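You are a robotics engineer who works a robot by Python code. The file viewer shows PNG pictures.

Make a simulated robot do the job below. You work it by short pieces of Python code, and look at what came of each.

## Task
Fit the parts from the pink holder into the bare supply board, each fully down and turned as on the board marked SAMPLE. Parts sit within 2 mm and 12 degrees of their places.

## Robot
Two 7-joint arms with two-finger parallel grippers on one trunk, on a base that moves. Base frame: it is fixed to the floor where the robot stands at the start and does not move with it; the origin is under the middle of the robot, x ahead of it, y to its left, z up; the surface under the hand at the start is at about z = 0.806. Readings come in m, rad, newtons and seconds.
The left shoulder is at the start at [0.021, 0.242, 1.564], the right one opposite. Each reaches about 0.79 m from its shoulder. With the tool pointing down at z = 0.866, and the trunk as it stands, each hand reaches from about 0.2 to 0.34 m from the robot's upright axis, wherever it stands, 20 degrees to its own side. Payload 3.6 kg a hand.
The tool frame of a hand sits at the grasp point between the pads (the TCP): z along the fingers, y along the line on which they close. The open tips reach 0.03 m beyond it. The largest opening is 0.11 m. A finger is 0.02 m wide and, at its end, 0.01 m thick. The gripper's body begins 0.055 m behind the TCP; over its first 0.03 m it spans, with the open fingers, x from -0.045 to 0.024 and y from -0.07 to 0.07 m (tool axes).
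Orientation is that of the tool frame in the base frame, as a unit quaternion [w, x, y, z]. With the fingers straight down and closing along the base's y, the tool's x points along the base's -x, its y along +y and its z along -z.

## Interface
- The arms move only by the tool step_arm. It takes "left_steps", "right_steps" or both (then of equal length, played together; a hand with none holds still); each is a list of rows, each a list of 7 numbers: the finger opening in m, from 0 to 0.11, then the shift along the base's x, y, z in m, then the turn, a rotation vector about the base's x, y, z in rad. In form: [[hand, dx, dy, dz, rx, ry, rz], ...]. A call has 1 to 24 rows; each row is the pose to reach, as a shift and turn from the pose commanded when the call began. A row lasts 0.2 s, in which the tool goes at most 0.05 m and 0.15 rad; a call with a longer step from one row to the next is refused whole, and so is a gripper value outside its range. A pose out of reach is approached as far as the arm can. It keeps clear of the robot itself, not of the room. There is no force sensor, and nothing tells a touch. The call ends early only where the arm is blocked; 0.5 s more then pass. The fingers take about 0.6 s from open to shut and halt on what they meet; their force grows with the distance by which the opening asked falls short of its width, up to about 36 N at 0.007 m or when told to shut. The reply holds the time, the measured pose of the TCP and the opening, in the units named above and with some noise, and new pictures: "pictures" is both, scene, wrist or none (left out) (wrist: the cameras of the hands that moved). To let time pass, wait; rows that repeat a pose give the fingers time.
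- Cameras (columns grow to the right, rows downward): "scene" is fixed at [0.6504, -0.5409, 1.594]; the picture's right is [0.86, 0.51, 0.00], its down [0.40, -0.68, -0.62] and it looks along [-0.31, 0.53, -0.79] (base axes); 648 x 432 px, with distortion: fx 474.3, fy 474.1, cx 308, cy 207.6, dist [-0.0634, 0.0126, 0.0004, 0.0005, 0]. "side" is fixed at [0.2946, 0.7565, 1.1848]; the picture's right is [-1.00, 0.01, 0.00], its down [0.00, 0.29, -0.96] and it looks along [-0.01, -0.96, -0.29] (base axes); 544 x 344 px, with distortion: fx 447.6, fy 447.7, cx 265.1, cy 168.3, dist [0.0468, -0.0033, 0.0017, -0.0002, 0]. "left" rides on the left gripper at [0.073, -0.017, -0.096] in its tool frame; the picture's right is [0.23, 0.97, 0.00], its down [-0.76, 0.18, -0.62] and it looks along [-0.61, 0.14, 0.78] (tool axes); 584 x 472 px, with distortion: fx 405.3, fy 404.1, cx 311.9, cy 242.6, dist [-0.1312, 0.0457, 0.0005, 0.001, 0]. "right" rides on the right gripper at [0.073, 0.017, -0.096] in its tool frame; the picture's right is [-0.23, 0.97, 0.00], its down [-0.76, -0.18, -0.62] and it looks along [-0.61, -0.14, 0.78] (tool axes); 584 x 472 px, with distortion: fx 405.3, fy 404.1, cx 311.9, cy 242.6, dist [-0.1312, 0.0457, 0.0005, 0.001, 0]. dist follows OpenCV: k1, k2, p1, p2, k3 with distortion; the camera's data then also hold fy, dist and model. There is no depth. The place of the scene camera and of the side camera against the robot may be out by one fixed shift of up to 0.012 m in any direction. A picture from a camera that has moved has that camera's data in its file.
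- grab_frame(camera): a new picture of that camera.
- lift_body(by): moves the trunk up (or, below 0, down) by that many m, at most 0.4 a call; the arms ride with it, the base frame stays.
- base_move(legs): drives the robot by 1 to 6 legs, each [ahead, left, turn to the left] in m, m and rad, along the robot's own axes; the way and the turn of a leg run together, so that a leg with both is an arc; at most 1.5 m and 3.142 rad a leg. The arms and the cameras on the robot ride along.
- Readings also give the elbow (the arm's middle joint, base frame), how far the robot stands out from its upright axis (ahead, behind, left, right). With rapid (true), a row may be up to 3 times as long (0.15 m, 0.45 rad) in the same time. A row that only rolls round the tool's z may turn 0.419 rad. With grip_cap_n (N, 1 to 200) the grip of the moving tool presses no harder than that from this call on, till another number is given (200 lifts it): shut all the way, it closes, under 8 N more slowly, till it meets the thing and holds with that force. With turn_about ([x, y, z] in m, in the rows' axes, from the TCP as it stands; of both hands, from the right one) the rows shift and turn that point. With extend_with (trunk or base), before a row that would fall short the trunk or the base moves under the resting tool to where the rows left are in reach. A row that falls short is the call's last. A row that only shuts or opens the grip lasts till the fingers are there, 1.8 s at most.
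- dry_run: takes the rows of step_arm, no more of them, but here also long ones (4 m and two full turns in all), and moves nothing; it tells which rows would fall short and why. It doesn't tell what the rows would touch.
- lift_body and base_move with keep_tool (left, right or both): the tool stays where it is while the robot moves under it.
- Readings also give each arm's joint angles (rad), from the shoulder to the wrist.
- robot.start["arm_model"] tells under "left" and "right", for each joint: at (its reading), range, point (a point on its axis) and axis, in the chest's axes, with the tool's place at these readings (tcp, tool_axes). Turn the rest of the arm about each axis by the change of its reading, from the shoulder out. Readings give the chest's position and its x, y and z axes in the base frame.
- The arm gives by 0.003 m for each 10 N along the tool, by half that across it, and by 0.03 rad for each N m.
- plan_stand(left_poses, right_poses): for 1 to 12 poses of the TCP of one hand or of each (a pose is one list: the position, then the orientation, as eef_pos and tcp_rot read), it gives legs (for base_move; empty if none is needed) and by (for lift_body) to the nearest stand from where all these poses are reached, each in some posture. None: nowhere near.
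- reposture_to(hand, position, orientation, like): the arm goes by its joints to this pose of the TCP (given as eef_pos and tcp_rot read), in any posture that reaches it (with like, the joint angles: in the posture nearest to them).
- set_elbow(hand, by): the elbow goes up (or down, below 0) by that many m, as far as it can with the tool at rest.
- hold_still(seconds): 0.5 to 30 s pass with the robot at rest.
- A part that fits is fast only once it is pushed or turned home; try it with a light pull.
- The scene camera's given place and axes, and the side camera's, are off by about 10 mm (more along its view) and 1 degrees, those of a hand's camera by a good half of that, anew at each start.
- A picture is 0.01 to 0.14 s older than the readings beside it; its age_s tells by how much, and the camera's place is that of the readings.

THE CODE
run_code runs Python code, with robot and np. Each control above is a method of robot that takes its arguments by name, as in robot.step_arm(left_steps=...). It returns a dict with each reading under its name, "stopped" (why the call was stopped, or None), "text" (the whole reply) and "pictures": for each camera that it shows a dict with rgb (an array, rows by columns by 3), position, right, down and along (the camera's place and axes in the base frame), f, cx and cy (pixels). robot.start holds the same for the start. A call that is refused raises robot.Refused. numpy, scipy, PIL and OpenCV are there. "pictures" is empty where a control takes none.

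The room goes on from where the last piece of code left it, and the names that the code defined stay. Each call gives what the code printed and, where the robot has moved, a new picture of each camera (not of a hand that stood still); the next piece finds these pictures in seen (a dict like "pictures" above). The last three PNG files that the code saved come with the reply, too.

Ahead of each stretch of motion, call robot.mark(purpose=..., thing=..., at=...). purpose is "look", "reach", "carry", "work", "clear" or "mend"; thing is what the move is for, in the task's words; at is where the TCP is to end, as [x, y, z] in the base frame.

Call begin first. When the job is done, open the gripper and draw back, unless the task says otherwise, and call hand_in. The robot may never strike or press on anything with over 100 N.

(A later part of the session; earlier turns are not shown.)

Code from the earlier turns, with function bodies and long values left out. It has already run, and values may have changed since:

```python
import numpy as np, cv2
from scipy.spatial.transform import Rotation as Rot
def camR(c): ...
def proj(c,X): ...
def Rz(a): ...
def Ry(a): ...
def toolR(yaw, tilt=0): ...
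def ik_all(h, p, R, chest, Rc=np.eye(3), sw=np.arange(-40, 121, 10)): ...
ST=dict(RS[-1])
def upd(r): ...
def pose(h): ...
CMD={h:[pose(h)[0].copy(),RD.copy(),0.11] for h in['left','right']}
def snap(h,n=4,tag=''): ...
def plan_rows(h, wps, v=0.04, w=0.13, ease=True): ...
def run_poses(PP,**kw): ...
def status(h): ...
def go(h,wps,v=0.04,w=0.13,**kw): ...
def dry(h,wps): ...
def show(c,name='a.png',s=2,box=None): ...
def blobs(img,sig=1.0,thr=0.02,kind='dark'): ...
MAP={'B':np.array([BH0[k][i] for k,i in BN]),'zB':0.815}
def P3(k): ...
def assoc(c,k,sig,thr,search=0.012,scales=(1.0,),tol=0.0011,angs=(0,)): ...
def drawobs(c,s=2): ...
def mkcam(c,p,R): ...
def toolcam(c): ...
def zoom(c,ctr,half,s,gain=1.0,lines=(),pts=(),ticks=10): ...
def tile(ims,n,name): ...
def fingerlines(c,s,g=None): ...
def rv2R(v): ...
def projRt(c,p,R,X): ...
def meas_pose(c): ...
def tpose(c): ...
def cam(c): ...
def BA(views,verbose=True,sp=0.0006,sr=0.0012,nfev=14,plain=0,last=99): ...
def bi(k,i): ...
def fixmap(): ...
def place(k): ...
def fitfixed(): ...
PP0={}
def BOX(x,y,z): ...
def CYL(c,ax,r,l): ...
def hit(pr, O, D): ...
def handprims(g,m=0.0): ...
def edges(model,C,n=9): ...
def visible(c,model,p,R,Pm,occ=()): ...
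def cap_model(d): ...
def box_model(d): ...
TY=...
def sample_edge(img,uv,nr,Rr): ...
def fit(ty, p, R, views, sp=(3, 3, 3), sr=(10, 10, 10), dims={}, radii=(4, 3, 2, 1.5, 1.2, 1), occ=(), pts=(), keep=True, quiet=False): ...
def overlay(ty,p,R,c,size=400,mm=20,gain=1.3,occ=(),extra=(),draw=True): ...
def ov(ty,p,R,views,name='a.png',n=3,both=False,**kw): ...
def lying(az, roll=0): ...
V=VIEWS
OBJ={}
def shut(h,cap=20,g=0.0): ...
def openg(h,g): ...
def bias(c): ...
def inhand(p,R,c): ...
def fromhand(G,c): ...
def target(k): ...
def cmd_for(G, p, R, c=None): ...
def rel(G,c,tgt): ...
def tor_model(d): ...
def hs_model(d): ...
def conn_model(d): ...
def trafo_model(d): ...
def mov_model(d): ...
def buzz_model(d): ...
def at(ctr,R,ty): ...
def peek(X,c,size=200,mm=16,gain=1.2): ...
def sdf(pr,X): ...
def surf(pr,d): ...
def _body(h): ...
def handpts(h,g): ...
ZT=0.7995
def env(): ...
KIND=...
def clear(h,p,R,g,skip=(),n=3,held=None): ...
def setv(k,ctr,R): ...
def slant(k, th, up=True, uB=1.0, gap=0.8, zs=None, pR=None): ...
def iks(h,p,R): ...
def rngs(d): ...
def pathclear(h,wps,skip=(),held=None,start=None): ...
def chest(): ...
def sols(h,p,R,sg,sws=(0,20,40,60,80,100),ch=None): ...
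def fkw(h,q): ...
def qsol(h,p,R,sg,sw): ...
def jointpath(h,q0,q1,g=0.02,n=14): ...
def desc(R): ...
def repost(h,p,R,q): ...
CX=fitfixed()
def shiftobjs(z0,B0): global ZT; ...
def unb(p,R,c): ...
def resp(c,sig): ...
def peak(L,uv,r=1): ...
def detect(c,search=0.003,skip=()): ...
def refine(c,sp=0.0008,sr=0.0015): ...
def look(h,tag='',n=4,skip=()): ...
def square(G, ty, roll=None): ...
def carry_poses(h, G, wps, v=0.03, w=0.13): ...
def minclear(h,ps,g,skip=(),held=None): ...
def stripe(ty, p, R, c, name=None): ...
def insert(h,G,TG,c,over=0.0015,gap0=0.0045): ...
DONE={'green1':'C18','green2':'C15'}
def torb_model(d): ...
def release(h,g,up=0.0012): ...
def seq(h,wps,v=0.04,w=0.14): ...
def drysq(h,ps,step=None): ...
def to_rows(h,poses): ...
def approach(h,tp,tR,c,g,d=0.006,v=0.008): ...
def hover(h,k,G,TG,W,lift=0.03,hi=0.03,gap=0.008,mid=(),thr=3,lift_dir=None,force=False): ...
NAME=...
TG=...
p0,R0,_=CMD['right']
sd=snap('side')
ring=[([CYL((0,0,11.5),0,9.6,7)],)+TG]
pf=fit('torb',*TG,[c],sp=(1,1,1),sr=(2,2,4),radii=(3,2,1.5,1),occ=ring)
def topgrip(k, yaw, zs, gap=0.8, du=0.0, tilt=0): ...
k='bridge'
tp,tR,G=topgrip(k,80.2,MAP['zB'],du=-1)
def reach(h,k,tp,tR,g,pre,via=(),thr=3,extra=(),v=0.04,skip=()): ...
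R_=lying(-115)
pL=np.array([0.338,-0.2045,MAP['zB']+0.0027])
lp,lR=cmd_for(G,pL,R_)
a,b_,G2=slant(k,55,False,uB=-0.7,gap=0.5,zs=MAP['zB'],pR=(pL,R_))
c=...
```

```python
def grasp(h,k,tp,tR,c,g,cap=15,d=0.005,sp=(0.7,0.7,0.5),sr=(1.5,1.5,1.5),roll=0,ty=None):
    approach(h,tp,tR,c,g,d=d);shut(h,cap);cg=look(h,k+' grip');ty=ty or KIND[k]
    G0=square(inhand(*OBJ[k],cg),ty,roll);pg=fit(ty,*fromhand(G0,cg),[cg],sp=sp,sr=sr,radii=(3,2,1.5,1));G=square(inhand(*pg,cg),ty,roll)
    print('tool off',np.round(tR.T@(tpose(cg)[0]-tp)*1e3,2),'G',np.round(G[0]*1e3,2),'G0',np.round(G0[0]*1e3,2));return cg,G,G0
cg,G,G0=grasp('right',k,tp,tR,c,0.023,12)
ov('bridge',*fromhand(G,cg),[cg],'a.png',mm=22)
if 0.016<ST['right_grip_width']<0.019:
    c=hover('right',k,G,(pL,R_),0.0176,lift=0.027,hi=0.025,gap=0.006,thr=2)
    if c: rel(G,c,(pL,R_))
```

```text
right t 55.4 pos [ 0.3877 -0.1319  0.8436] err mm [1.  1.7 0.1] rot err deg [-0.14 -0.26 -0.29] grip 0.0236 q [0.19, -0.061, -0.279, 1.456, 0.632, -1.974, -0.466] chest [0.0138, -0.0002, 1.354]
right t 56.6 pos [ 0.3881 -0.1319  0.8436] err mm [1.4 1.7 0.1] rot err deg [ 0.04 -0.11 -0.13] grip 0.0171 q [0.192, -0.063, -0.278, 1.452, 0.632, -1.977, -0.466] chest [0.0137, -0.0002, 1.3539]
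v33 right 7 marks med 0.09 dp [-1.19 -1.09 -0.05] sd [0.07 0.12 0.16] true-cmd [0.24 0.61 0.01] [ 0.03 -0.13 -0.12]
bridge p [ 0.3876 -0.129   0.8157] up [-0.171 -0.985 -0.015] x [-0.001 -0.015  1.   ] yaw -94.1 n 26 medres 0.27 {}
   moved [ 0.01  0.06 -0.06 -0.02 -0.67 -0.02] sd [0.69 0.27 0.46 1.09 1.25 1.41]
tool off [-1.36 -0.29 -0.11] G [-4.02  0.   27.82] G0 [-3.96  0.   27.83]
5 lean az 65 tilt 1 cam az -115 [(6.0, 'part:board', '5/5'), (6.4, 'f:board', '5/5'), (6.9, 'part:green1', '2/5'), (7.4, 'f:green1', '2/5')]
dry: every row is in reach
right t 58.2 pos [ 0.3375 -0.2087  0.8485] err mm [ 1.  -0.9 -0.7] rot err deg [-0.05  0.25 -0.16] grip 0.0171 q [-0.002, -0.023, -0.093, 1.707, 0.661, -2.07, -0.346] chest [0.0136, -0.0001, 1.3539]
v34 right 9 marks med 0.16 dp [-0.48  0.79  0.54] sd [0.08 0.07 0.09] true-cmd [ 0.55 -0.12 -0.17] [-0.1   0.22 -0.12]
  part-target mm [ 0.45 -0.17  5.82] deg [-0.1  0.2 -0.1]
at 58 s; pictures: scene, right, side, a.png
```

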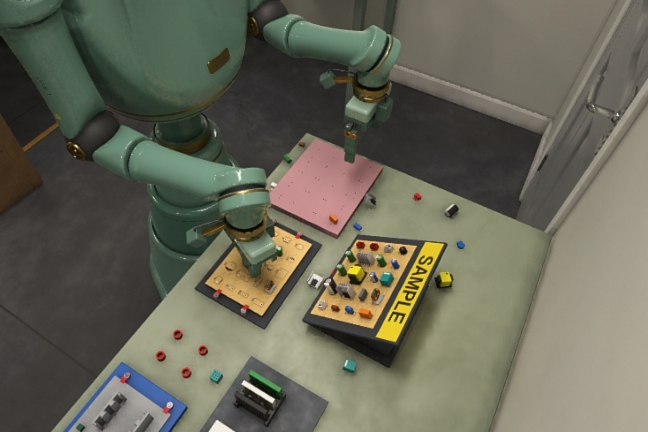

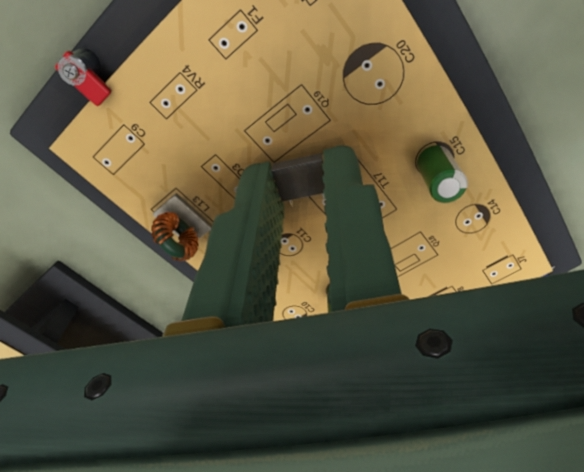

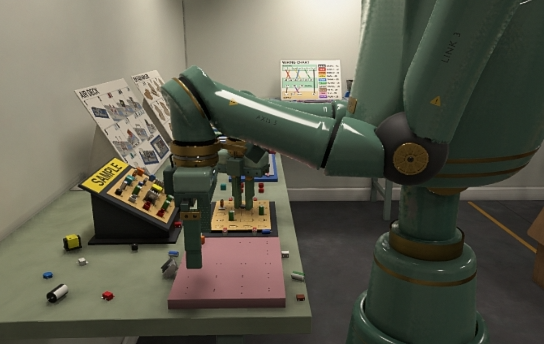

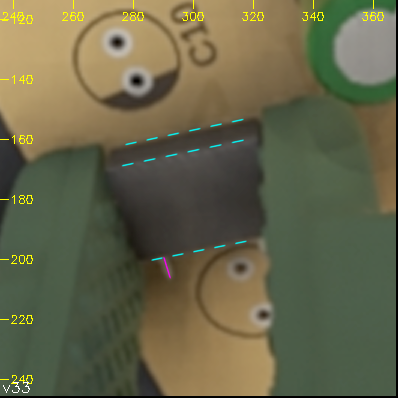

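```python
def lay(h,k,G,TG,c,g,over=0.0):
    p1,R1=cmd_for(G,*TG,c);run_poses({h:[(p1+[0,0,z],R1,0.0) for z in (0.0025,0.0005,-over)]})
    c1=look(h,k+' laid',skip=(k,));rel(G,c1,TG);p,R=fromhand(G,c1);release(h,g,up=over);OBJ[k]=(np.r_[p[:2],TG[0][2]],R);return c1
def pivot(h,wps,v=0.03,w=0.135): return carry_poses(h,(np.array([0,0,0.03]),np.eye(3)),wps,v,w)
c1=lay('right',k,G,(pL,R_),c,0.0235)
OBJ[k]=(OBJ[k][0],lying(np.degrees(np.arctan2(OBJ[k][1][1,2],OBJ[k][1][0,2]))))
tp,tR,G=slant(k,55,False,uB=-0.7,gap=0.5,zs=MAP['zB']);p0,R0,_=CMD['right']
ps=pivot('right',[(p0+[0,0,0.004],R0,0.0235),(tp+[0,0,0.004]-0.003*tR[:,2],tR,0.0235)]);print(minclear('right',ps,None))
if drysq('right',ps):
    robot.mark(purpose='reach',thing='grey rectifier, gripped anew at a slant',at=list(tp));run_poses({'right':ps});c=look('right','br pre2')
    tile([overlay('bridge',*OBJ[k],c,500,22,gain=1.6),drawobs(c)[100:500,250:950]],2,'a.png')
```

```text
right t 58.9 pos [ 0.3365 -0.2082  0.843 ] err mm [ 0.6 -0.5 -0.4] rot err deg [ 0.03  0.17 -0.28] grip 0.0171 q [-0.007, -0.01, -0.099, 1.696, 0.656, -2.033, -0.356] chest [0.0139, -0.0002, 1.3539]
v35 right 16 marks med 0.10 dp [ 0.2  -0.08  0.75] sd [0.04 0.03 0.06] true-cmd [ 0.79 -0.61  0.37] [-0.01  0.13 -0.23]
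  part-target mm [ 0.28 -0.45  0.55] deg [ 0.1 -0.1 -0.1]
right t 59.7 pos [ 0.3364 -0.2083  0.843 ] err mm [ 0.5 -0.6 -0.4] rot err deg [ 0.09  0.08 -0.28] grip 0.0233 q [-0.007, -0.01, -0.099, 1.696, 0.656, -2.033, -0.356] chest [0.0137, -0.0002, 1.3539]
[(2.0, 'f:bridge', '1/10'), (4.6, 'f:board', '1/10'), (12.7, 'f:carrier', '1/10'), (17.2, 'f:table', '1/10')]
dry: every row is in reach
right t 62.2 pos [ 0.326  -0.2347  0.8439] err mm [ 1.3 -0.7 -0.4] rot err deg [ 0.15  0.09 -0.05] grip 0.0232 q [-0.171, 0.141, 0.271, 1.51, 1.651, -1.573, -1.204] chest [0.0139, -0.0004, 1.3534]
v36 right 10 marks med 0.19 dp [-0.61  0.36  0.01] sd [0.06 0.08 0.03] true-cmd [ 0.72 -0.36 -0.35] [0.23 0.07 0.  ]
at 62 s; pictures: scene, right, side, a.png
```

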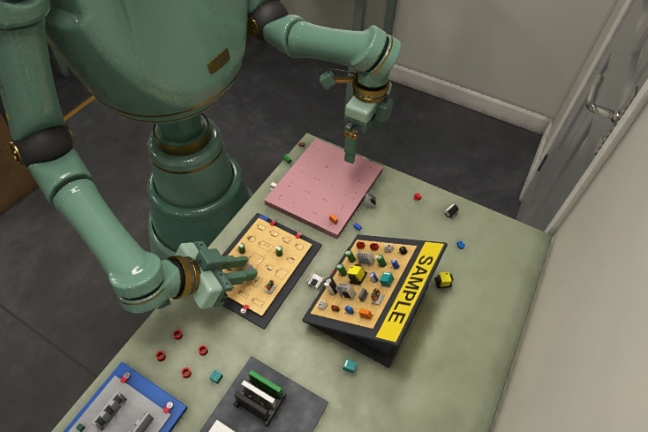

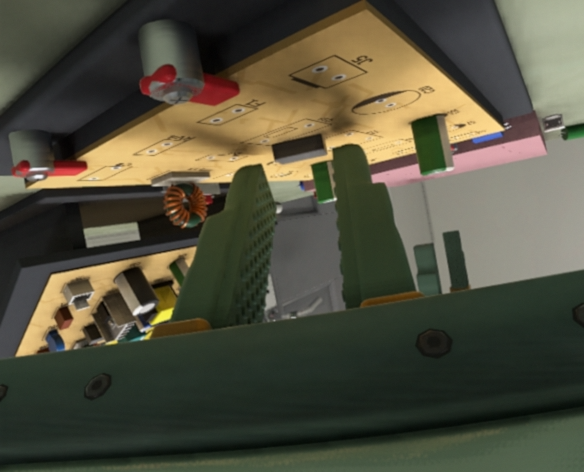

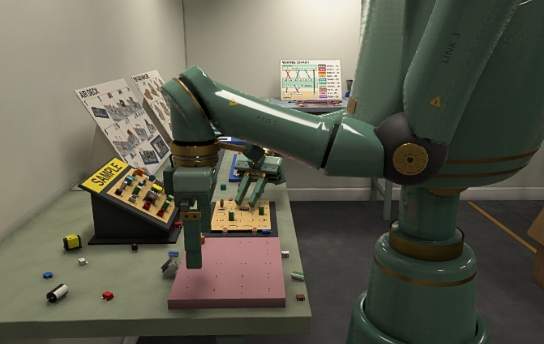

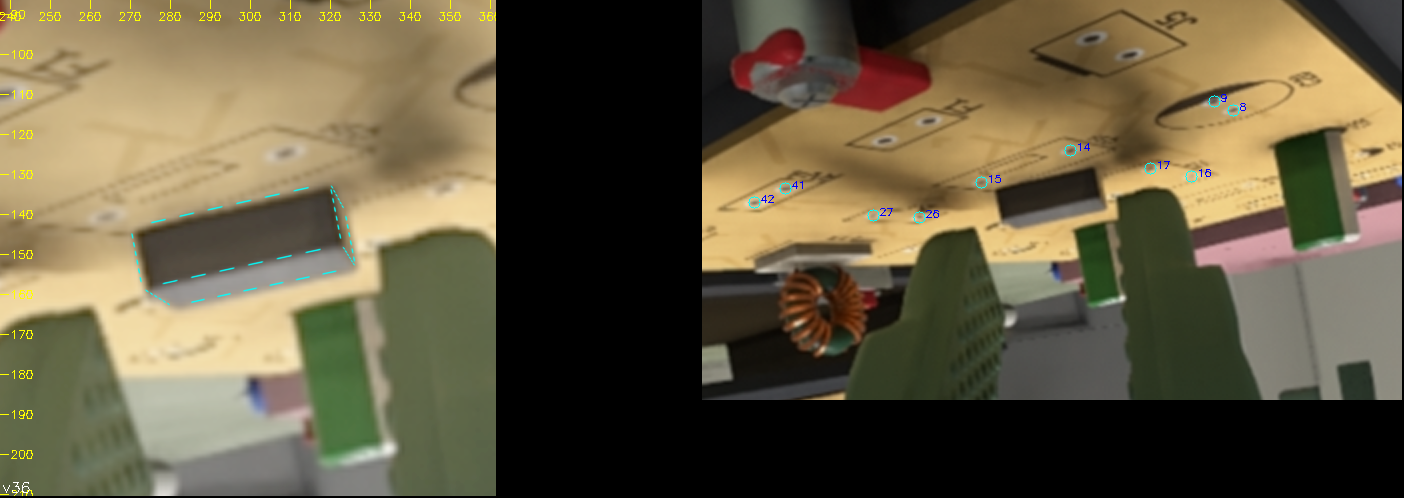

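```python
OBJ[k]=fit('bridge',*OBJ[k],[c],sp=(.4,.4,.3),sr=(.5,.5,.5),radii=(2,1.5,1))
tp,tR,G=slant(k,55,False,uB=-0.7,gap=0.4,zs=MAP['zB'])
a,b_=unb(tp,tR,c);go('right',[(a,b_,0.0225)],v=0.003);shut('right',10)
cg=look('right','br grip2');G0=square(inhand(*OBJ[k],cg),'bridge',0);print(tR.T@(tpose(cg)[0]-tp)*1e3,G0[0]*1e3,G[0]*1e3)
tile([overlay('bridge',*fromhand(G0,cg),cg,500,22,gain=1.6)],1,'a.png')
```

```text
bridge p [ 0.3381 -0.2048  0.8157] up [-0.424 -0.906 -0.005] x [-0.004 -0.003  1.   ] yaw -142.0 n 81 medres 0.17 {}
   moved [-0.19  0.13  0.31  0.05 -0.28  0.14] sd [0.19 0.31 0.09 0.4  0.41 0.42]
right t 63.3 pos [ 0.3259 -0.2312  0.8401] err mm [1.1 0.2 1.4] rot err deg [0.06 0.29 0.07] grip 0.0232 q [-0.164, 0.134, 0.267, 1.489, 1.641, -1.562, -1.223] chest [0.0137, -0.0003, 1.3534]
right t 64.1 pos [ 0.326  -0.2313  0.8401] err mm [1.2 0.1 1.4] rot err deg [-0.02  0.12  0.08] grip 0.0175 q [-0.166, 0.134, 0.269, 1.491, 1.639, -1.56, -1.227] chest [0.0137, -0.0003, 1.3534]
v37 right 6 marks med 0.57 dp [ 2.48  2.34 -1.09] sd [0.12 0.11 0.06] true-cmd [3.7  2.43 0.32] [-0.1   0.16  0.04]
[-2.7046 -1.5215  2.7347] [ 4.2001  0.     34.6312] [ 1.7035 -0.     37.3404]
at 64 s; pictures: scene, right, side, a.png
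```

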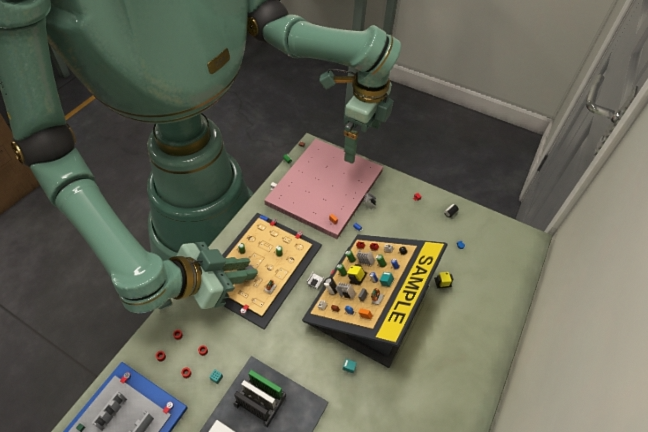

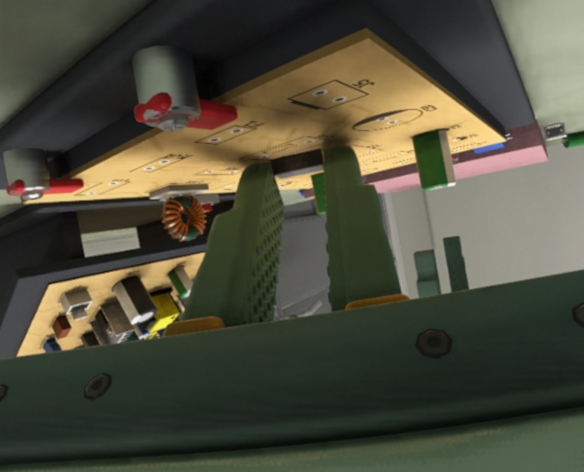

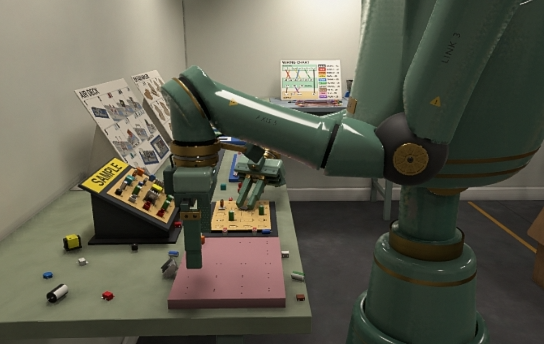

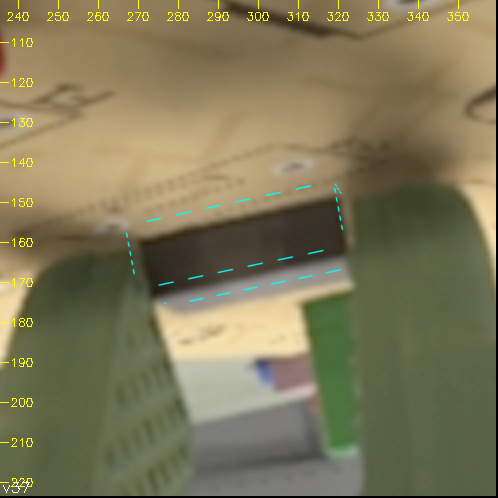

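```python
def mark_tpl(J,isB,blur):
    ro=(2.0 if isB else 1.7)*1e-3;hx=int(np.ceil(np.linalg.norm(J[0])*ro))+1;hy=int(np.ceil(np.linalg.norm(J[1])*ro))+1;S=4;pad=3
    xs=(np.arange((2*(hx+pad)+1)*S)+0.5)/S-0.5-hx-pad;ys=(np.arange((2*(hy+pad)+1)*S)+0.5)/S-0.5-hy-pad;U=np.stack(np.meshgrid(xs,ys),-1);r=np.linalg.norm(U@np.linalg.inv(J).T,axis=-1)*1e3
    T=np.where(r<0.58,0.1,np.where(r<1.4,1.0,0.55)) if isB else np.where(r<0.95,0.0,1.0)
    T=cv2.GaussianBlur(T.astype(np.float32),(0,0),blur*S);T=cv2.resize(T,None,fx=1/S,fy=1/S,interpolation=cv2.INTER_AREA)
    return T[pad:-pad,pad:-pad].copy(),hx,hy
def detect(c,search=0.003,skip=()):
    c.pop('dpose',None);cc=cam(c);c['obs']={};keys=[('B',i) for i in range(len(MAP['B']))]+[('H',i) for i in range(len(MAP['H']))];X=np.r_[P3('B'),P3('H')]
    q=(X-cc['position'])@camR(cc);uv=proj(cc,X)
    ok=(q[:,2]>0.03)&(np.abs(q[:,0]/q[:,2])<0.95)&(np.abs(q[:,1]/q[:,2])<0.75)&(uv[:,0]>5)&(uv[:,0]<578)&(uv[:,1]>5)&(uv[:,1]<460)&(cc['position'][2]-X[:,2]>0.09*q[:,2])
    E=env();ok&=visible(cc,[],np.zeros(3),np.eye(3),X+[0,0,1e-4],[E[k] for k in OBJ if k not in skip])
    if ok.sum()<3:return
    PAD=60;im=cv2.copyMakeBorder(c['rgb'].astype(np.float32),PAD,PAD,PAD,PAD,cv2.BORDER_REPLICATE);M=[];blur=0.75 if c['hand']=='right' else 0.45
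    for i in np.nonzero(ok)[0]:
        isB=keys[i][0]=='B';J=(proj(cc,[X[i]+[1e-3,0,0],X[i]+[0,1e-3,0]])-uv[i]).T/1e-3;T,hx,hy=mark_tpl(J,isB,blur)
        r=min(28,int(search*1.7/q[i,2]*cc['f'])+3);x,y=np.round(uv[i]).astype(int)
        if max(hx,hy)+r>=PAD:continue
        W=im[y+PAD-hy-r:y+PAD+hy+r+1,x+PAD-hx-r:x+PAD+hx+r+1,2 if isB else 0].copy();N=cv2.matchTemplate(W,T,cv2.TM_CCOEFF_NORMED)
        amp=cv2.matchTemplate(W,T-T.mean(),cv2.TM_CCORR)/((T-T.mean())**2).sum();N=N*np.clip(amp/25,0,1)
        M.append((i,np.array([x-r,y-r]),N))
    if len(M)<3:return
    Xs=X[[m[0] for m in M]];p0,R0=cc['position'],camR(cc);d=np.zeros(3)
    for rng_,st_,bl in((search,0.0004,0.6),(0.0005,0.000125,0)):
        g=np.arange(-rng_,rng_+1e-9,st_);D=d+np.stack(np.meshgrid(g,g,g),-1).reshape(-1,3);U=projRt(c,p0,R0,(Xs[None]-D[:,None]).reshape(-1,3)).reshape(len(D),-1,2);sc=0
        for j,(i,o,N) in enumerate(M):
            Nb=np.maximum(N,0)**2
            if bl:Nb=cv2.dilate(Nb,np.ones((3,3)))*0.5+Nb*0.5
            u=(U[:,j]-o).astype(np.float32);sc=sc+cv2.remap(Nb,u[None,:,0].copy(),u[None,:,1].copy(),cv2.INTER_LINEAR)[0]
        d=D[(sc-0.03*((D/0.0015)**2).sum(1)).argmax()]
    U=projRt(c,p0+d,R0,Xs)
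    for (i,o,N),u in zip(M,U):
        v=u-o
        if not(3<=v[0]<N.shape[1]-4 and 3<=v[1]<N.shape[0]-4 and 4<u[0]<579 and 4<u[1]<467):continue
        pk=peak(N,v)
        if pk is not None and np.linalg.norm(pk-v)<1.7 and N[int(round(pk[1])),int(round(pk[0]))]>0.62:c['obs'][keys[i]]=pk+o
for i in(36,37):detect(V[i]);refine(V[i])
OBJ[k]=fit('bridge',*OBJ[k],[V[36]],sp=(.4,.4,.3),sr=(.5,.5,.5),radii=(2,1.5,1))
G0=square(inhand(*OBJ[k],cg),'bridge',0);print(tR.T@(tpose(cg)[0]-tp)*1e3,G0[0]*1e3,G[0]*1e3)
tile([overlay('bridge',*fromhand(G0,cg),cg,500,22,gain=1.6),drawobs(cg)[100:500,150:850]],2,'a.png')
```

```text
v36 right 10 marks med 0.19 dp [-0.68  0.19  0.05] sd [0.06 0.08 0.03] true-cmd [ 0.65 -0.52 -0.31] [0.16 0.12 0.08]
v37 right 12 marks med 0.17 dp [-0.65 -1.06 -1.49] sd [0.07 0.08 0.03] true-cmd [ 0.58 -0.97 -0.08] [-0.07  0.17  0.06]
bridge p [ 0.338  -0.2049  0.8157] up [-0.422 -0.906 -0.009] x [-0.008 -0.007  1.   ] yaw -137.8 n 81 medres 0.16 {}
   moved [-0.07 -0.06  0.01  0.09 -0.25  0.08] sd [0.19 0.31 0.09 0.39 0.4  0.42]
[ 0.1273 -0.1273 -0.6565] [ 1.3798  0.     37.9096] [ 1.7035 -0.     37.3404]
at 64 s; pictures: a.png
```

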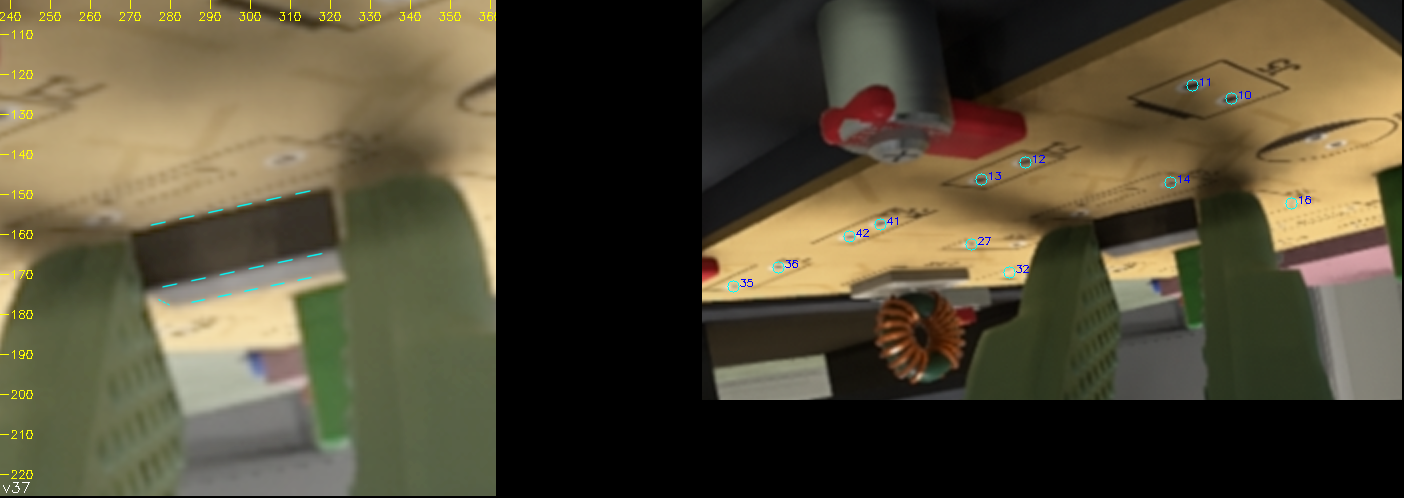

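```python
G=G0;TG=target('D3')
if cmd_for(G,*TG)[1][0,2]<0:TG=(TG[0],Rz(np.pi))
print(clear('right',*cmd_for(G,*TG),0.023,skip=(k,)))
c=hover('right',k,G,TG,0.0175,lift=0.025,hi=0.025)
if c:
    ph=fit('bridge',*fromhand(G,c),[c],sp=(0.7,0.7,0.5),sr=(1,4,1),radii=(3,2,1.5,1));print(inhand(*ph,c)[0]*1e3,G[0]*1e3);rel(G,c,TG)
    tile([overlay('bridge',*ph,c,500,16),overlay('bridge',*fromhand(G,c),c,500,16)],2,'a.png')
```

```text
[(-0.2, 'f:board'), (7.9, 'f:carrier'), (12.4, 'f:table')]
20 lean az 180 tilt 36 cam az -0 [(7.8, 'f:board', '20/20'), (8.0, 'part:board', '20/20'), (15.9, 'f:carrier', '20/20'), (16.1, 'part:carrier', '20/20')]
dry: every row is in reach
right t 68.6 pos [ 0.3359 -0.224   0.8511] err mm [-1.8 -0.2  0.4] rot err deg [0.22 0.04 0.07] grip 0.0174 q [-0.258, 0.398, -0.405, 1.899, 0.176, -1.086, -2.225] chest [0.0139, -0.0004, 1.354]
v38 right 19 marks med 0.12 dp [ 1.23  0.07 -0.25] sd [0.05 0.05 0.09] true-cmd [-0.55 -0.14  0.18] [0.36 0.04 0.09]
bridge p [ 0.36   -0.2236  0.8209] up [ 0.035 -0.006  0.999] x [-0.999 -0.008  0.035] yaw -179.5 n 32 medres 0.19 {}
   moved [-0.1   0.1   0.08  0.01 -1.96  0.35] sd [0.13 0.27 0.49 0.96 0.98 0.73]
[ 1.1704 -0.1008 37.6537] [ 1.3798  0.     37.9096]
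  part-target mm [-0.57  0.08  8.16] deg [0.4 0.  0.1]
at 69 s; pictures: scene, right, side, a.png
```

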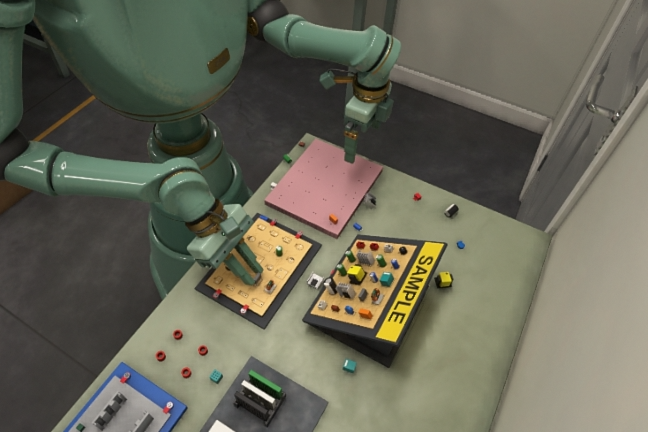

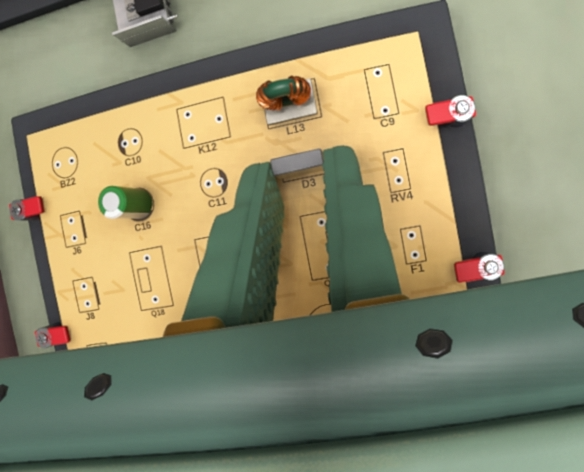

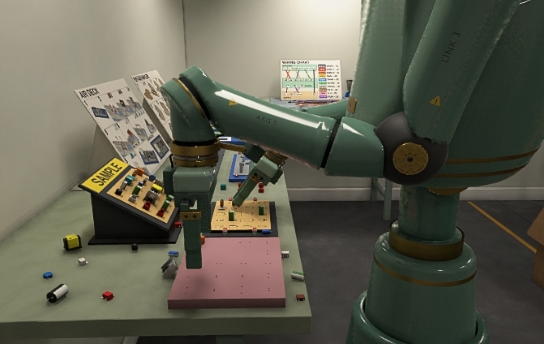

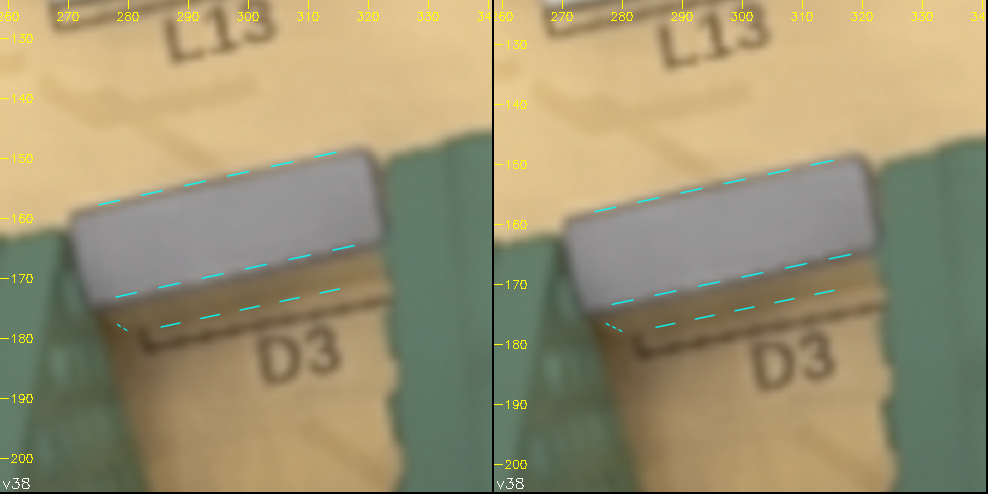

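```python
G=(G[0]+[-0.0001,0,-0.0001],G[1])
p1,R1=insert('right',G,TG,c,over=0.0005)
c=look('right','br in',skip=(k,));rel(G,c,TG)
tile([overlay('bridge',*TG,c,500,16)],1,'a.png')
```

```text
right t 69.6 pos [ 0.3398 -0.2244  0.8464] err mm [ 1.4 -0.8  4.4] rot err deg [ 0.21 -0.75  0.16] grip 0.0172 q [-0.255, 0.394, -0.412, 1.874, 0.141, -1.051, -2.22] chest [0.0136, 0.0007, 1.3536]
v39 right 21 marks med 0.14 dp [-1.28  0.88  0.5 ] sd [0.05 0.05 0.09] true-cmd [0.14 0.13 4.93] [ 0.4  -0.79  0.16]
  part-target mm [1.12 0.32 4.59] deg [ 0.  -0.8  0.1]
at 70 s; pictures: scene, right, side, a.png
```

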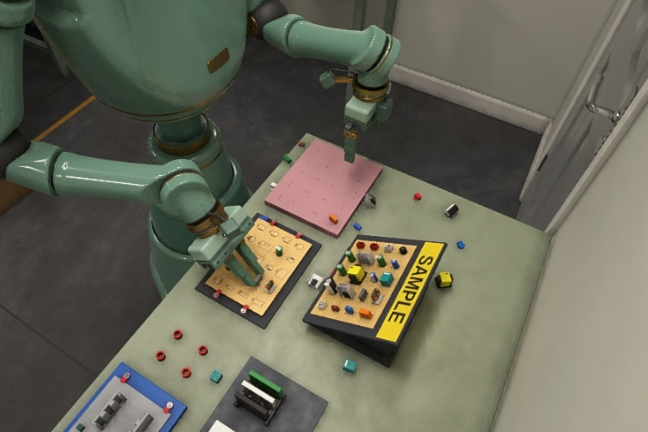

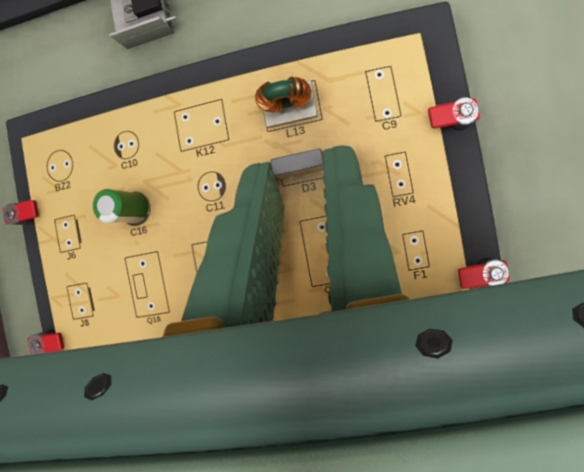

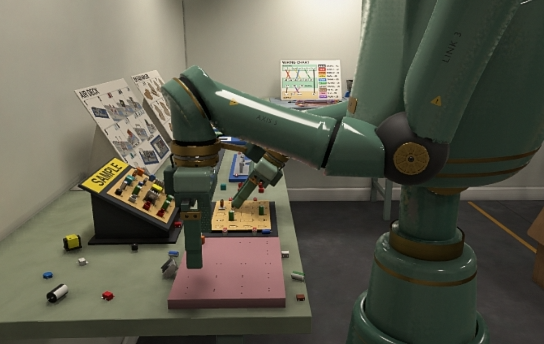

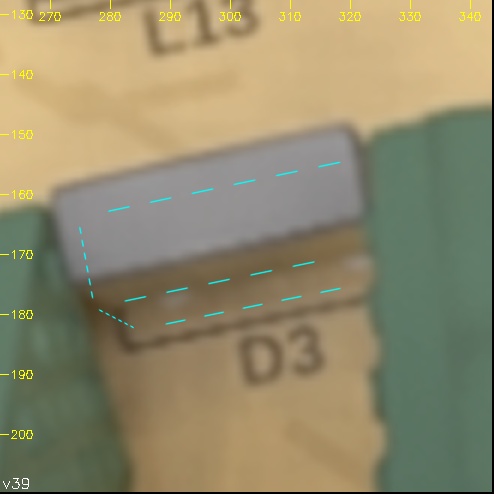

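```python
robot.mark(purpose='mend',thing='grey rectifier: leads missed the holes, line up anew',at=list(p1))
p1=p1+[-0.0007,-0.0002,0]
run_poses({'right':[(p1+[0.0007,0.0002,0.0045],R1,0.0),(p1+[0,0,0.0068],R1,0.0),(p1+[0,0,0.0058],R1,0.0)]})
c=look('right','br h2',skip=(k,));e=rel(G,c,TG)
ph=fit('bridge',*fromhand(G,c),[c],sp=(0.7,0.7,0.5),sr=(1,4,1),radii=(3,2,1.5,1));print(inhand(*ph,c)[0]*1e3,G[0]*1e3)
sd=snap('side',8);sc_=snap('scene',8)
tile([overlay('bridge',*fromhand(G,c),x,400,16,extra=[np.c_[place('D3'),[MAP['zB']]*2]]) for x in(c,sd,sc_)],3,'a.png')
```

```text
right t 70.3 pos [ 0.3388 -0.2242  0.8483] err mm [ 1.1 -0.4  0. ] rot err deg [ 0.1  -0.14  0.13] grip 0.0177 q [-0.255, 0.396, -0.412, 1.883, 0.157, -1.072, -2.22] chest [0.014, 0.0, 1.3538]
v40 right 20 marks med 0.14 dp [-0.67  0.01 -0.56] sd [0.05 0.05 0.09] true-cmd [ 0.45 -0.34 -0.53] [ 0.26 -0.17  0.17]
  part-target mm [ 0.41 -0.41  5.18] deg [-0.1 -0.2  0.1]
bridge p [ 0.361  -0.2242  0.8179] up [0.036 0.002 0.999] x [-0.999 -0.004  0.036] yaw -179.8 n 34 medres 0.26 {}
   moved [ 0.    0.01  0.09  0.04 -2.28  0.16] sd [0.12 0.24 0.49 0.94 0.91 0.72]
[ 1.1309 -0.0023 37.587 ] [ 1.2798  0.     37.8096]
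at 70 s; pictures: scene, side, a.png
```

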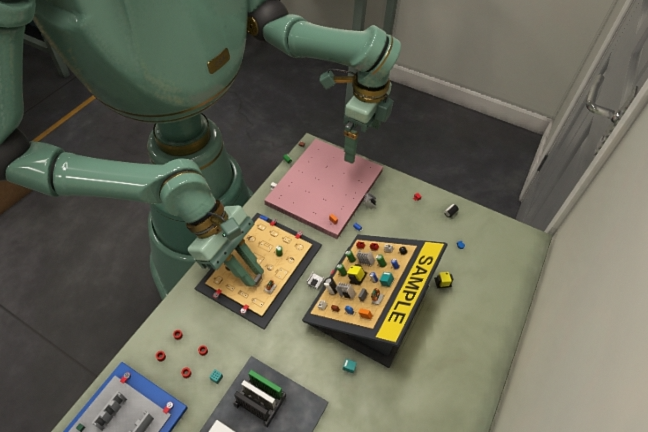

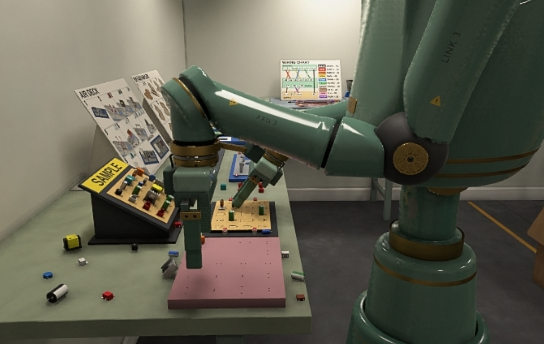

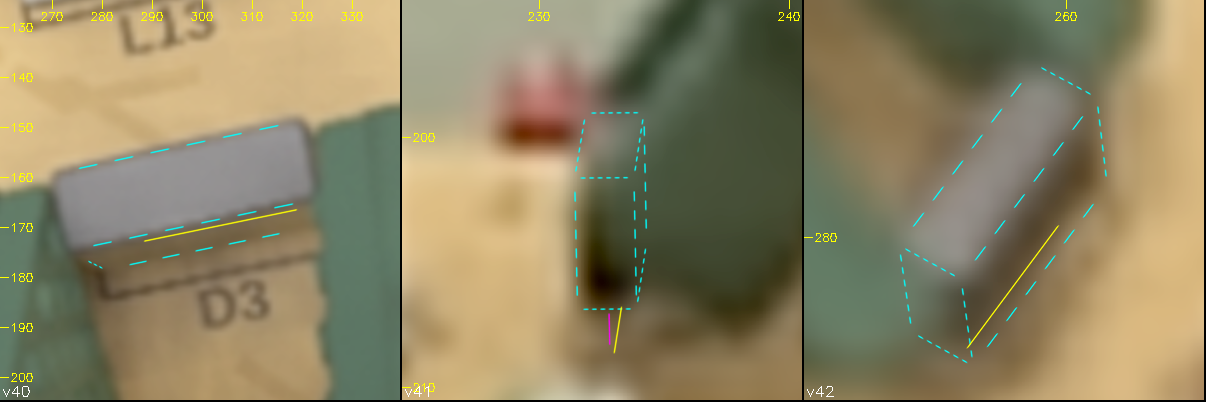

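```python
def lower(h,k,G,TG,c,to,corr=True):
    # from the pose seen in c: remove the sideways error and go down to the gap 'to'
    e=fromhand(G,c)[0]-TG[0];p,R,g=CMD[h];q=p-(e*[1,1,0] if corr else 0);zs=np.arange(e[2]-0.0004,to,-0.0018).tolist()+[to]
    run_poses({h:[(q+[0,0,z-e[2]],R,g) for z in zs]});c=look(h,k+' in',skip=(k,));return c,rel(G,c,TG)
robot.mark(purpose='carry',thing='grey rectifier into D3',at=list(p1))
c,e=lower('right',k,G,TG,c,0.0018)
if e[2]<0.0027: c,e=lower('right',k,G,TG,c,-0.0008,corr=False)
tile([overlay('bridge',*TG,c,500,16)],1,'a.png')
```

```text
right t 71.2 pos [ 0.3377 -0.2244  0.8447] err mm [ 0.4 -1.  -0.2] rot err deg [ 0.21 -0.14  0.16] grip 0.0177 q [-0.262, 0.379, -0.396, 1.874, 0.152, -1.059, -2.244] chest [0.0138, 0.0002, 1.3528]
v43 right 20 marks med 0.15 dp [-0.49  0.63 -0.97] sd [0.05 0.04 0.09] true-cmd [-0.05 -0.34 -1.17] [ 0.33 -0.16  0.22]
  part-target mm [-0.51  0.05  1.16] deg [-0.  -0.2  0.1]
right t 71.9 pos [ 0.3378 -0.2246  0.8445] err mm [ 0.5 -1.2  1.6] rot err deg [ 0.21 -0.14  0.16] grip 0.0177 q [-0.262, 0.379, -0.398, 1.873, 0.147, -1.056, -2.243] chest [0.0135, 0.0002, 1.353]
v44 right 20 marks med 0.14 dp [-0.49  0.68 -0.85] sd [0.05 0.05 0.09] true-cmd [ 0.05 -0.49  0.72] [ 0.32 -0.2   0.15]
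  part-target mm [-0.39 -0.13  1.1 ] deg [-0.  -0.2  0.1]
at 72 s; pictures: scene, right, side, a.png
```

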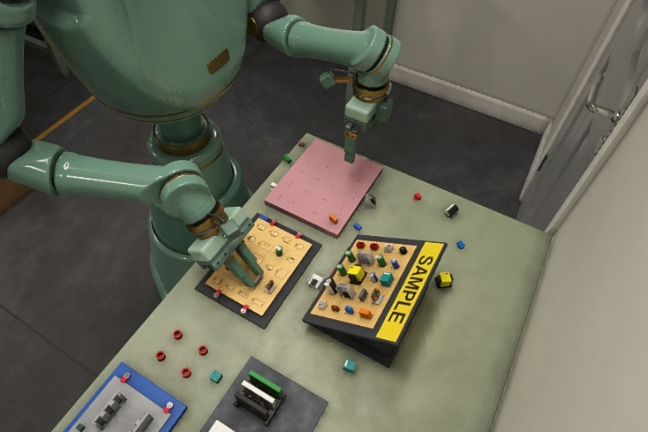

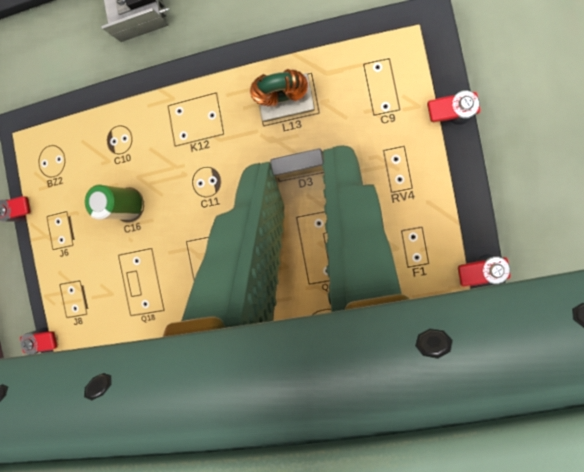

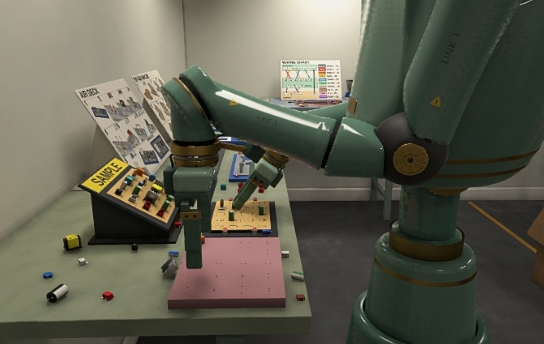

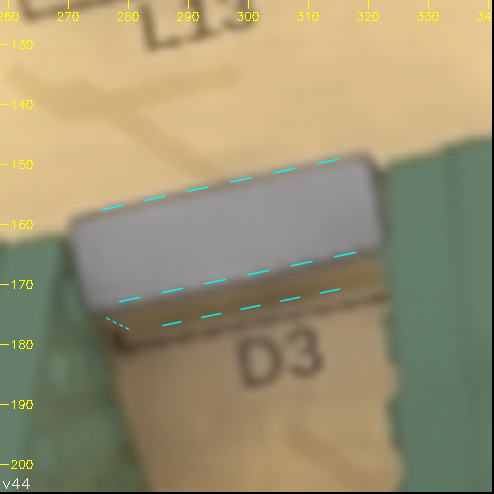

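```python
ring=[([CYL((0,0,11.5),0,9.6,7)],)+OBJ['toroid']]
pf=fit('torb',*OBJ['toroid'],[V[36],V[37],V[38],V[40],V[35]],sp=(1,1,1),sr=(2,2,4),radii=(3,2,1.5,1),occ=ring);print((pf[0]-target('L13')[0])*1e3)
OBJ['toroid']=pf
for kk,vs in(('green1',(24,25,32,38,22)),('green2',(24,25,36,37,35))):
    pf=fit('green',*OBJ[kk],[V[i] for i in vs],sp=(1,1,1),sr=(2,2,4),radii=(3,2,1.5,1));print((pf[0]-target(DONE[kk])[0])*1e3)
tile([overlay('toroid',*OBJ['toroid'],V[37],400,16),overlay('green',*OBJ['green1'],V[25],400,16),overlay('green',*OBJ['green2'],V[37],400,16)],3,'a.png')
```

```text
torb p [ 0.3871 -0.2222  0.8127] up [-0.038 -0.013  0.999] x [-0.999 -0.024 -0.038] yaw -178.7 n 327 medres 0.35 {}
   moved [-0.18 -0.6   0.06 -0.69  2.16  1.36] sd [0.1  0.1  0.08 0.56 0.64 0.36]
[0.2992 0.5223 0.0698]
green p [ 0.3609 -0.1523  0.8129] up [0.011 0.054 0.998] x [ 0.999 -0.052 -0.009] yaw -3.0 n 591 medres 0.30 {}
   moved [ 0.28 -0.92  0.21 -3.09  0.58 -2.94] sd [0.03 0.05 0.05 0.28 0.22 0.74]
[ 0.1274 -1.4115  0.2278]
green p [ 0.2962 -0.1829  0.8126] up [0.    0.024 1.   ] x [ 0.999  0.038 -0.001] yaw 2.2 n 569 medres 0.34 {}
   moved [ 0.32  0.32 -0.05 -1.38  0.03  2.17] sd [0.03 0.06 0.03 0.33 0.25 0.79]
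[ 0.3216  0.0783 -0.0437]
at 72 s; pictures: a.png
```

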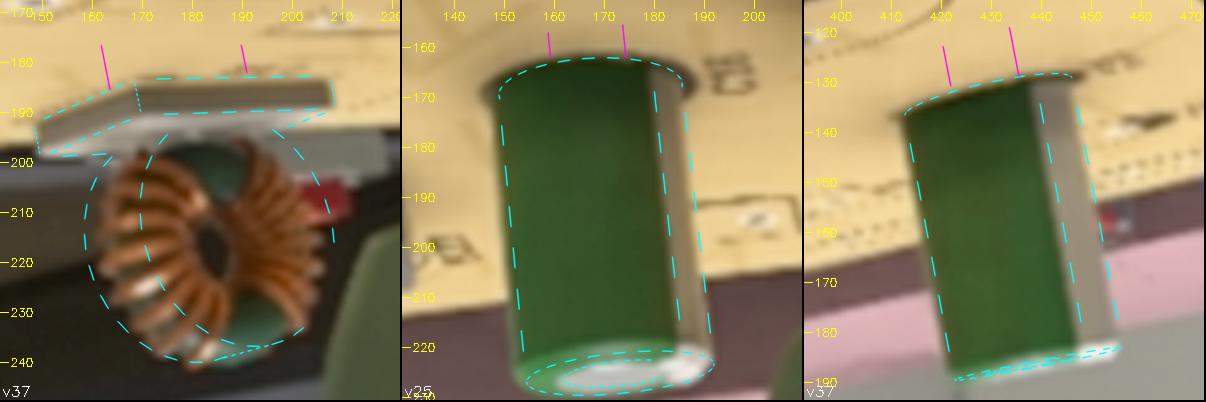

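```python
TY['green']['d'].update(D=12.3);OBJ['green1']=target('C18');OBJ['green2']=target('C15')
PLK={'C14':'green','C15':'green','C18':'green','C20':'big','C11':'blue','C10':'blue','J7':'conn','J8':'conn','J6':'conn','J5':'conn','Q16':'hs','Q19':'hs','T17':'trafo','K12':'relay','BZ':'buzz','D3':'bridge','L13':'toroid','C9':'orange','RV':'mov','F1':'brown'}
def samplepose(pl):
    Rs=Ry(np.radians(-30.1));p,R=target(pl);b=np.mean([CX[k] for k in('b_nr','b_nl','b_fr','b_fl')],0);s=np.mean([CX[k] for k in('s_nr','s_nl','s_fr','s_fl')],0)
    return s+Rs@(p-b),Rs@R
_env0=env
def env():
    E=_env0();Rs=Ry(np.radians(-30.1));o=np.array([0.4753,-0.152,0.8353]);prs=[BOX((0,183),(-103.5,103.5),(-7,2.5))]
    for pl,ty in PLK.items():
        p,R=samplepose(pl);T=TY[ty];Q=np.concatenate([surf(pr,0.01) for pr in T['f'](T['d']) if pr[0] in('box','cyl')])@R.T+p;Q=(Q-o)@Rs*1e3
        prs.append(BOX(*zip(Q.min(0),Q.max(0))))
    E['stand']=(prs,o,Rs);return E
_ec={}
_env1=env
def env():
    key=(tuple((k,tuple(np.round(v[0],5)),tuple(np.round(v[1].ravel(),3))) for k,v in OBJ.items()),MAP['zB'],str([T['d'] for T in TY.values()]))
    if _ec.get('k')!=key:_ec['k']=key;_ec['v']=_env1()
    return _ec['v']
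OBJ['bridge']=TG;DONE['bridge']='D3'
k='hs1';tp,tR,G=topgrip(k,2,ZT,gap=2.0,du=-2);print(clear('right',tp,tR,0.036,skip=(k,)))
R_=lying(180,-90);pL=np.array([0.324,-0.241,MAP['zB']+0.0069]);lp,lR=cmd_for(G,pL,R_);print(desc(lR),clear('right',lp,lR,0.036,skip=(k,)))
a,b_,G2=slant(k,45,False,uB=2.5,gap=1.5,zs=MAP['zB'],pR=(pL,R_));print(clear('right',a,b_,0.030,skip=(k,)));ip,iR=cmd_for(G2,*target('Q19'));print(desc(iR),clear('right',ip,iR,0.029,skip=(k,)))
p0,R0,_=CMD['right'];up_=p0+[0,0,0.03]-0.008*R0[:,2]
via=[(p0+[0,0,0.006]-0.004*R0[:,2],R0,0.024),(up_,R0,0.028),(np.array([0.385,-0.195,0.90]),toolR(90,-15),0.034),(tp+[-0.005,0,0.05],tR,0.036)]
robot.mark(purpose='clear',thing='grey rectifier, seated in D3',at=list(up_));release('right',0.0235,up=0.0015)
c=reach('right',k,tp,tR,0.036,tp+[0,0,0.02],via=via,extra=[(tp+[0,0,0.05],tR,None),(lp+[0,0,0.03],lR,None),(lp,lR,None),(a,b_,None),(ip,iR,None)])
if c: ov('hs',*OBJ[k],[c],'a.png',mm=26)
```

```text
[(2.0, 'f:table'), (5.7, 'b:stand'), (5.8, 'f:standbase')]
lean az 155 tilt 0 cam az -90 [(2.7, 'f:board'), (10.8, 'f:carrier'), (15.3, 'f:table')]
[(1.5, 'f:board'), (7.0, 'f:clamps'), (9.6, 'f:carrier')]
lean az -90 tilt 45 cam az 90 [(2.5, 'f:board'), (3.7, 'f:bridge'), (10.6, 'f:carrier')]
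right t 72.5 pos [ 0.3375 -0.2241  0.8447] err mm [ 0.2 -0.7  0.3] rot err deg [-0.12  0.23  0.06] grip 0.0233 q [-0.26, 0.375, -0.398, 1.876, 0.152, -1.072, -2.243] chest [0.0138, 0.0002, 1.3529]
27 lean az -180 tilt 0 cam az -178 [(10.0, 'f:hs1', '26/26'), (12.3, 'f:rconn1', '26/26'), (14.9, 'f:stand', '26/26'), (18.4, 'f:standbase', '26/26')]
dry: every row is in reach
right t 80.0 pos [ 0.449  -0.166   0.8516] err mm [ 0.8 -0.9 -0.4] rot err deg [-0.12  0.11  0.06] grip 0.0355 q [0.374, -0.119, -0.086, 1.23, 0.534, -1.92, 0.705] chest [0.0145, -0.0006, 1.3541]
v45 right 3 marks med 0.27 dp [0.04 0.58 0.38] sd [0.08 0.11 0.26] true-cmd [ 0.85 -0.3  -0.05] [-0.13  0.11 -0.02]
at 80 s; pictures: scene, right, side, a.png
```

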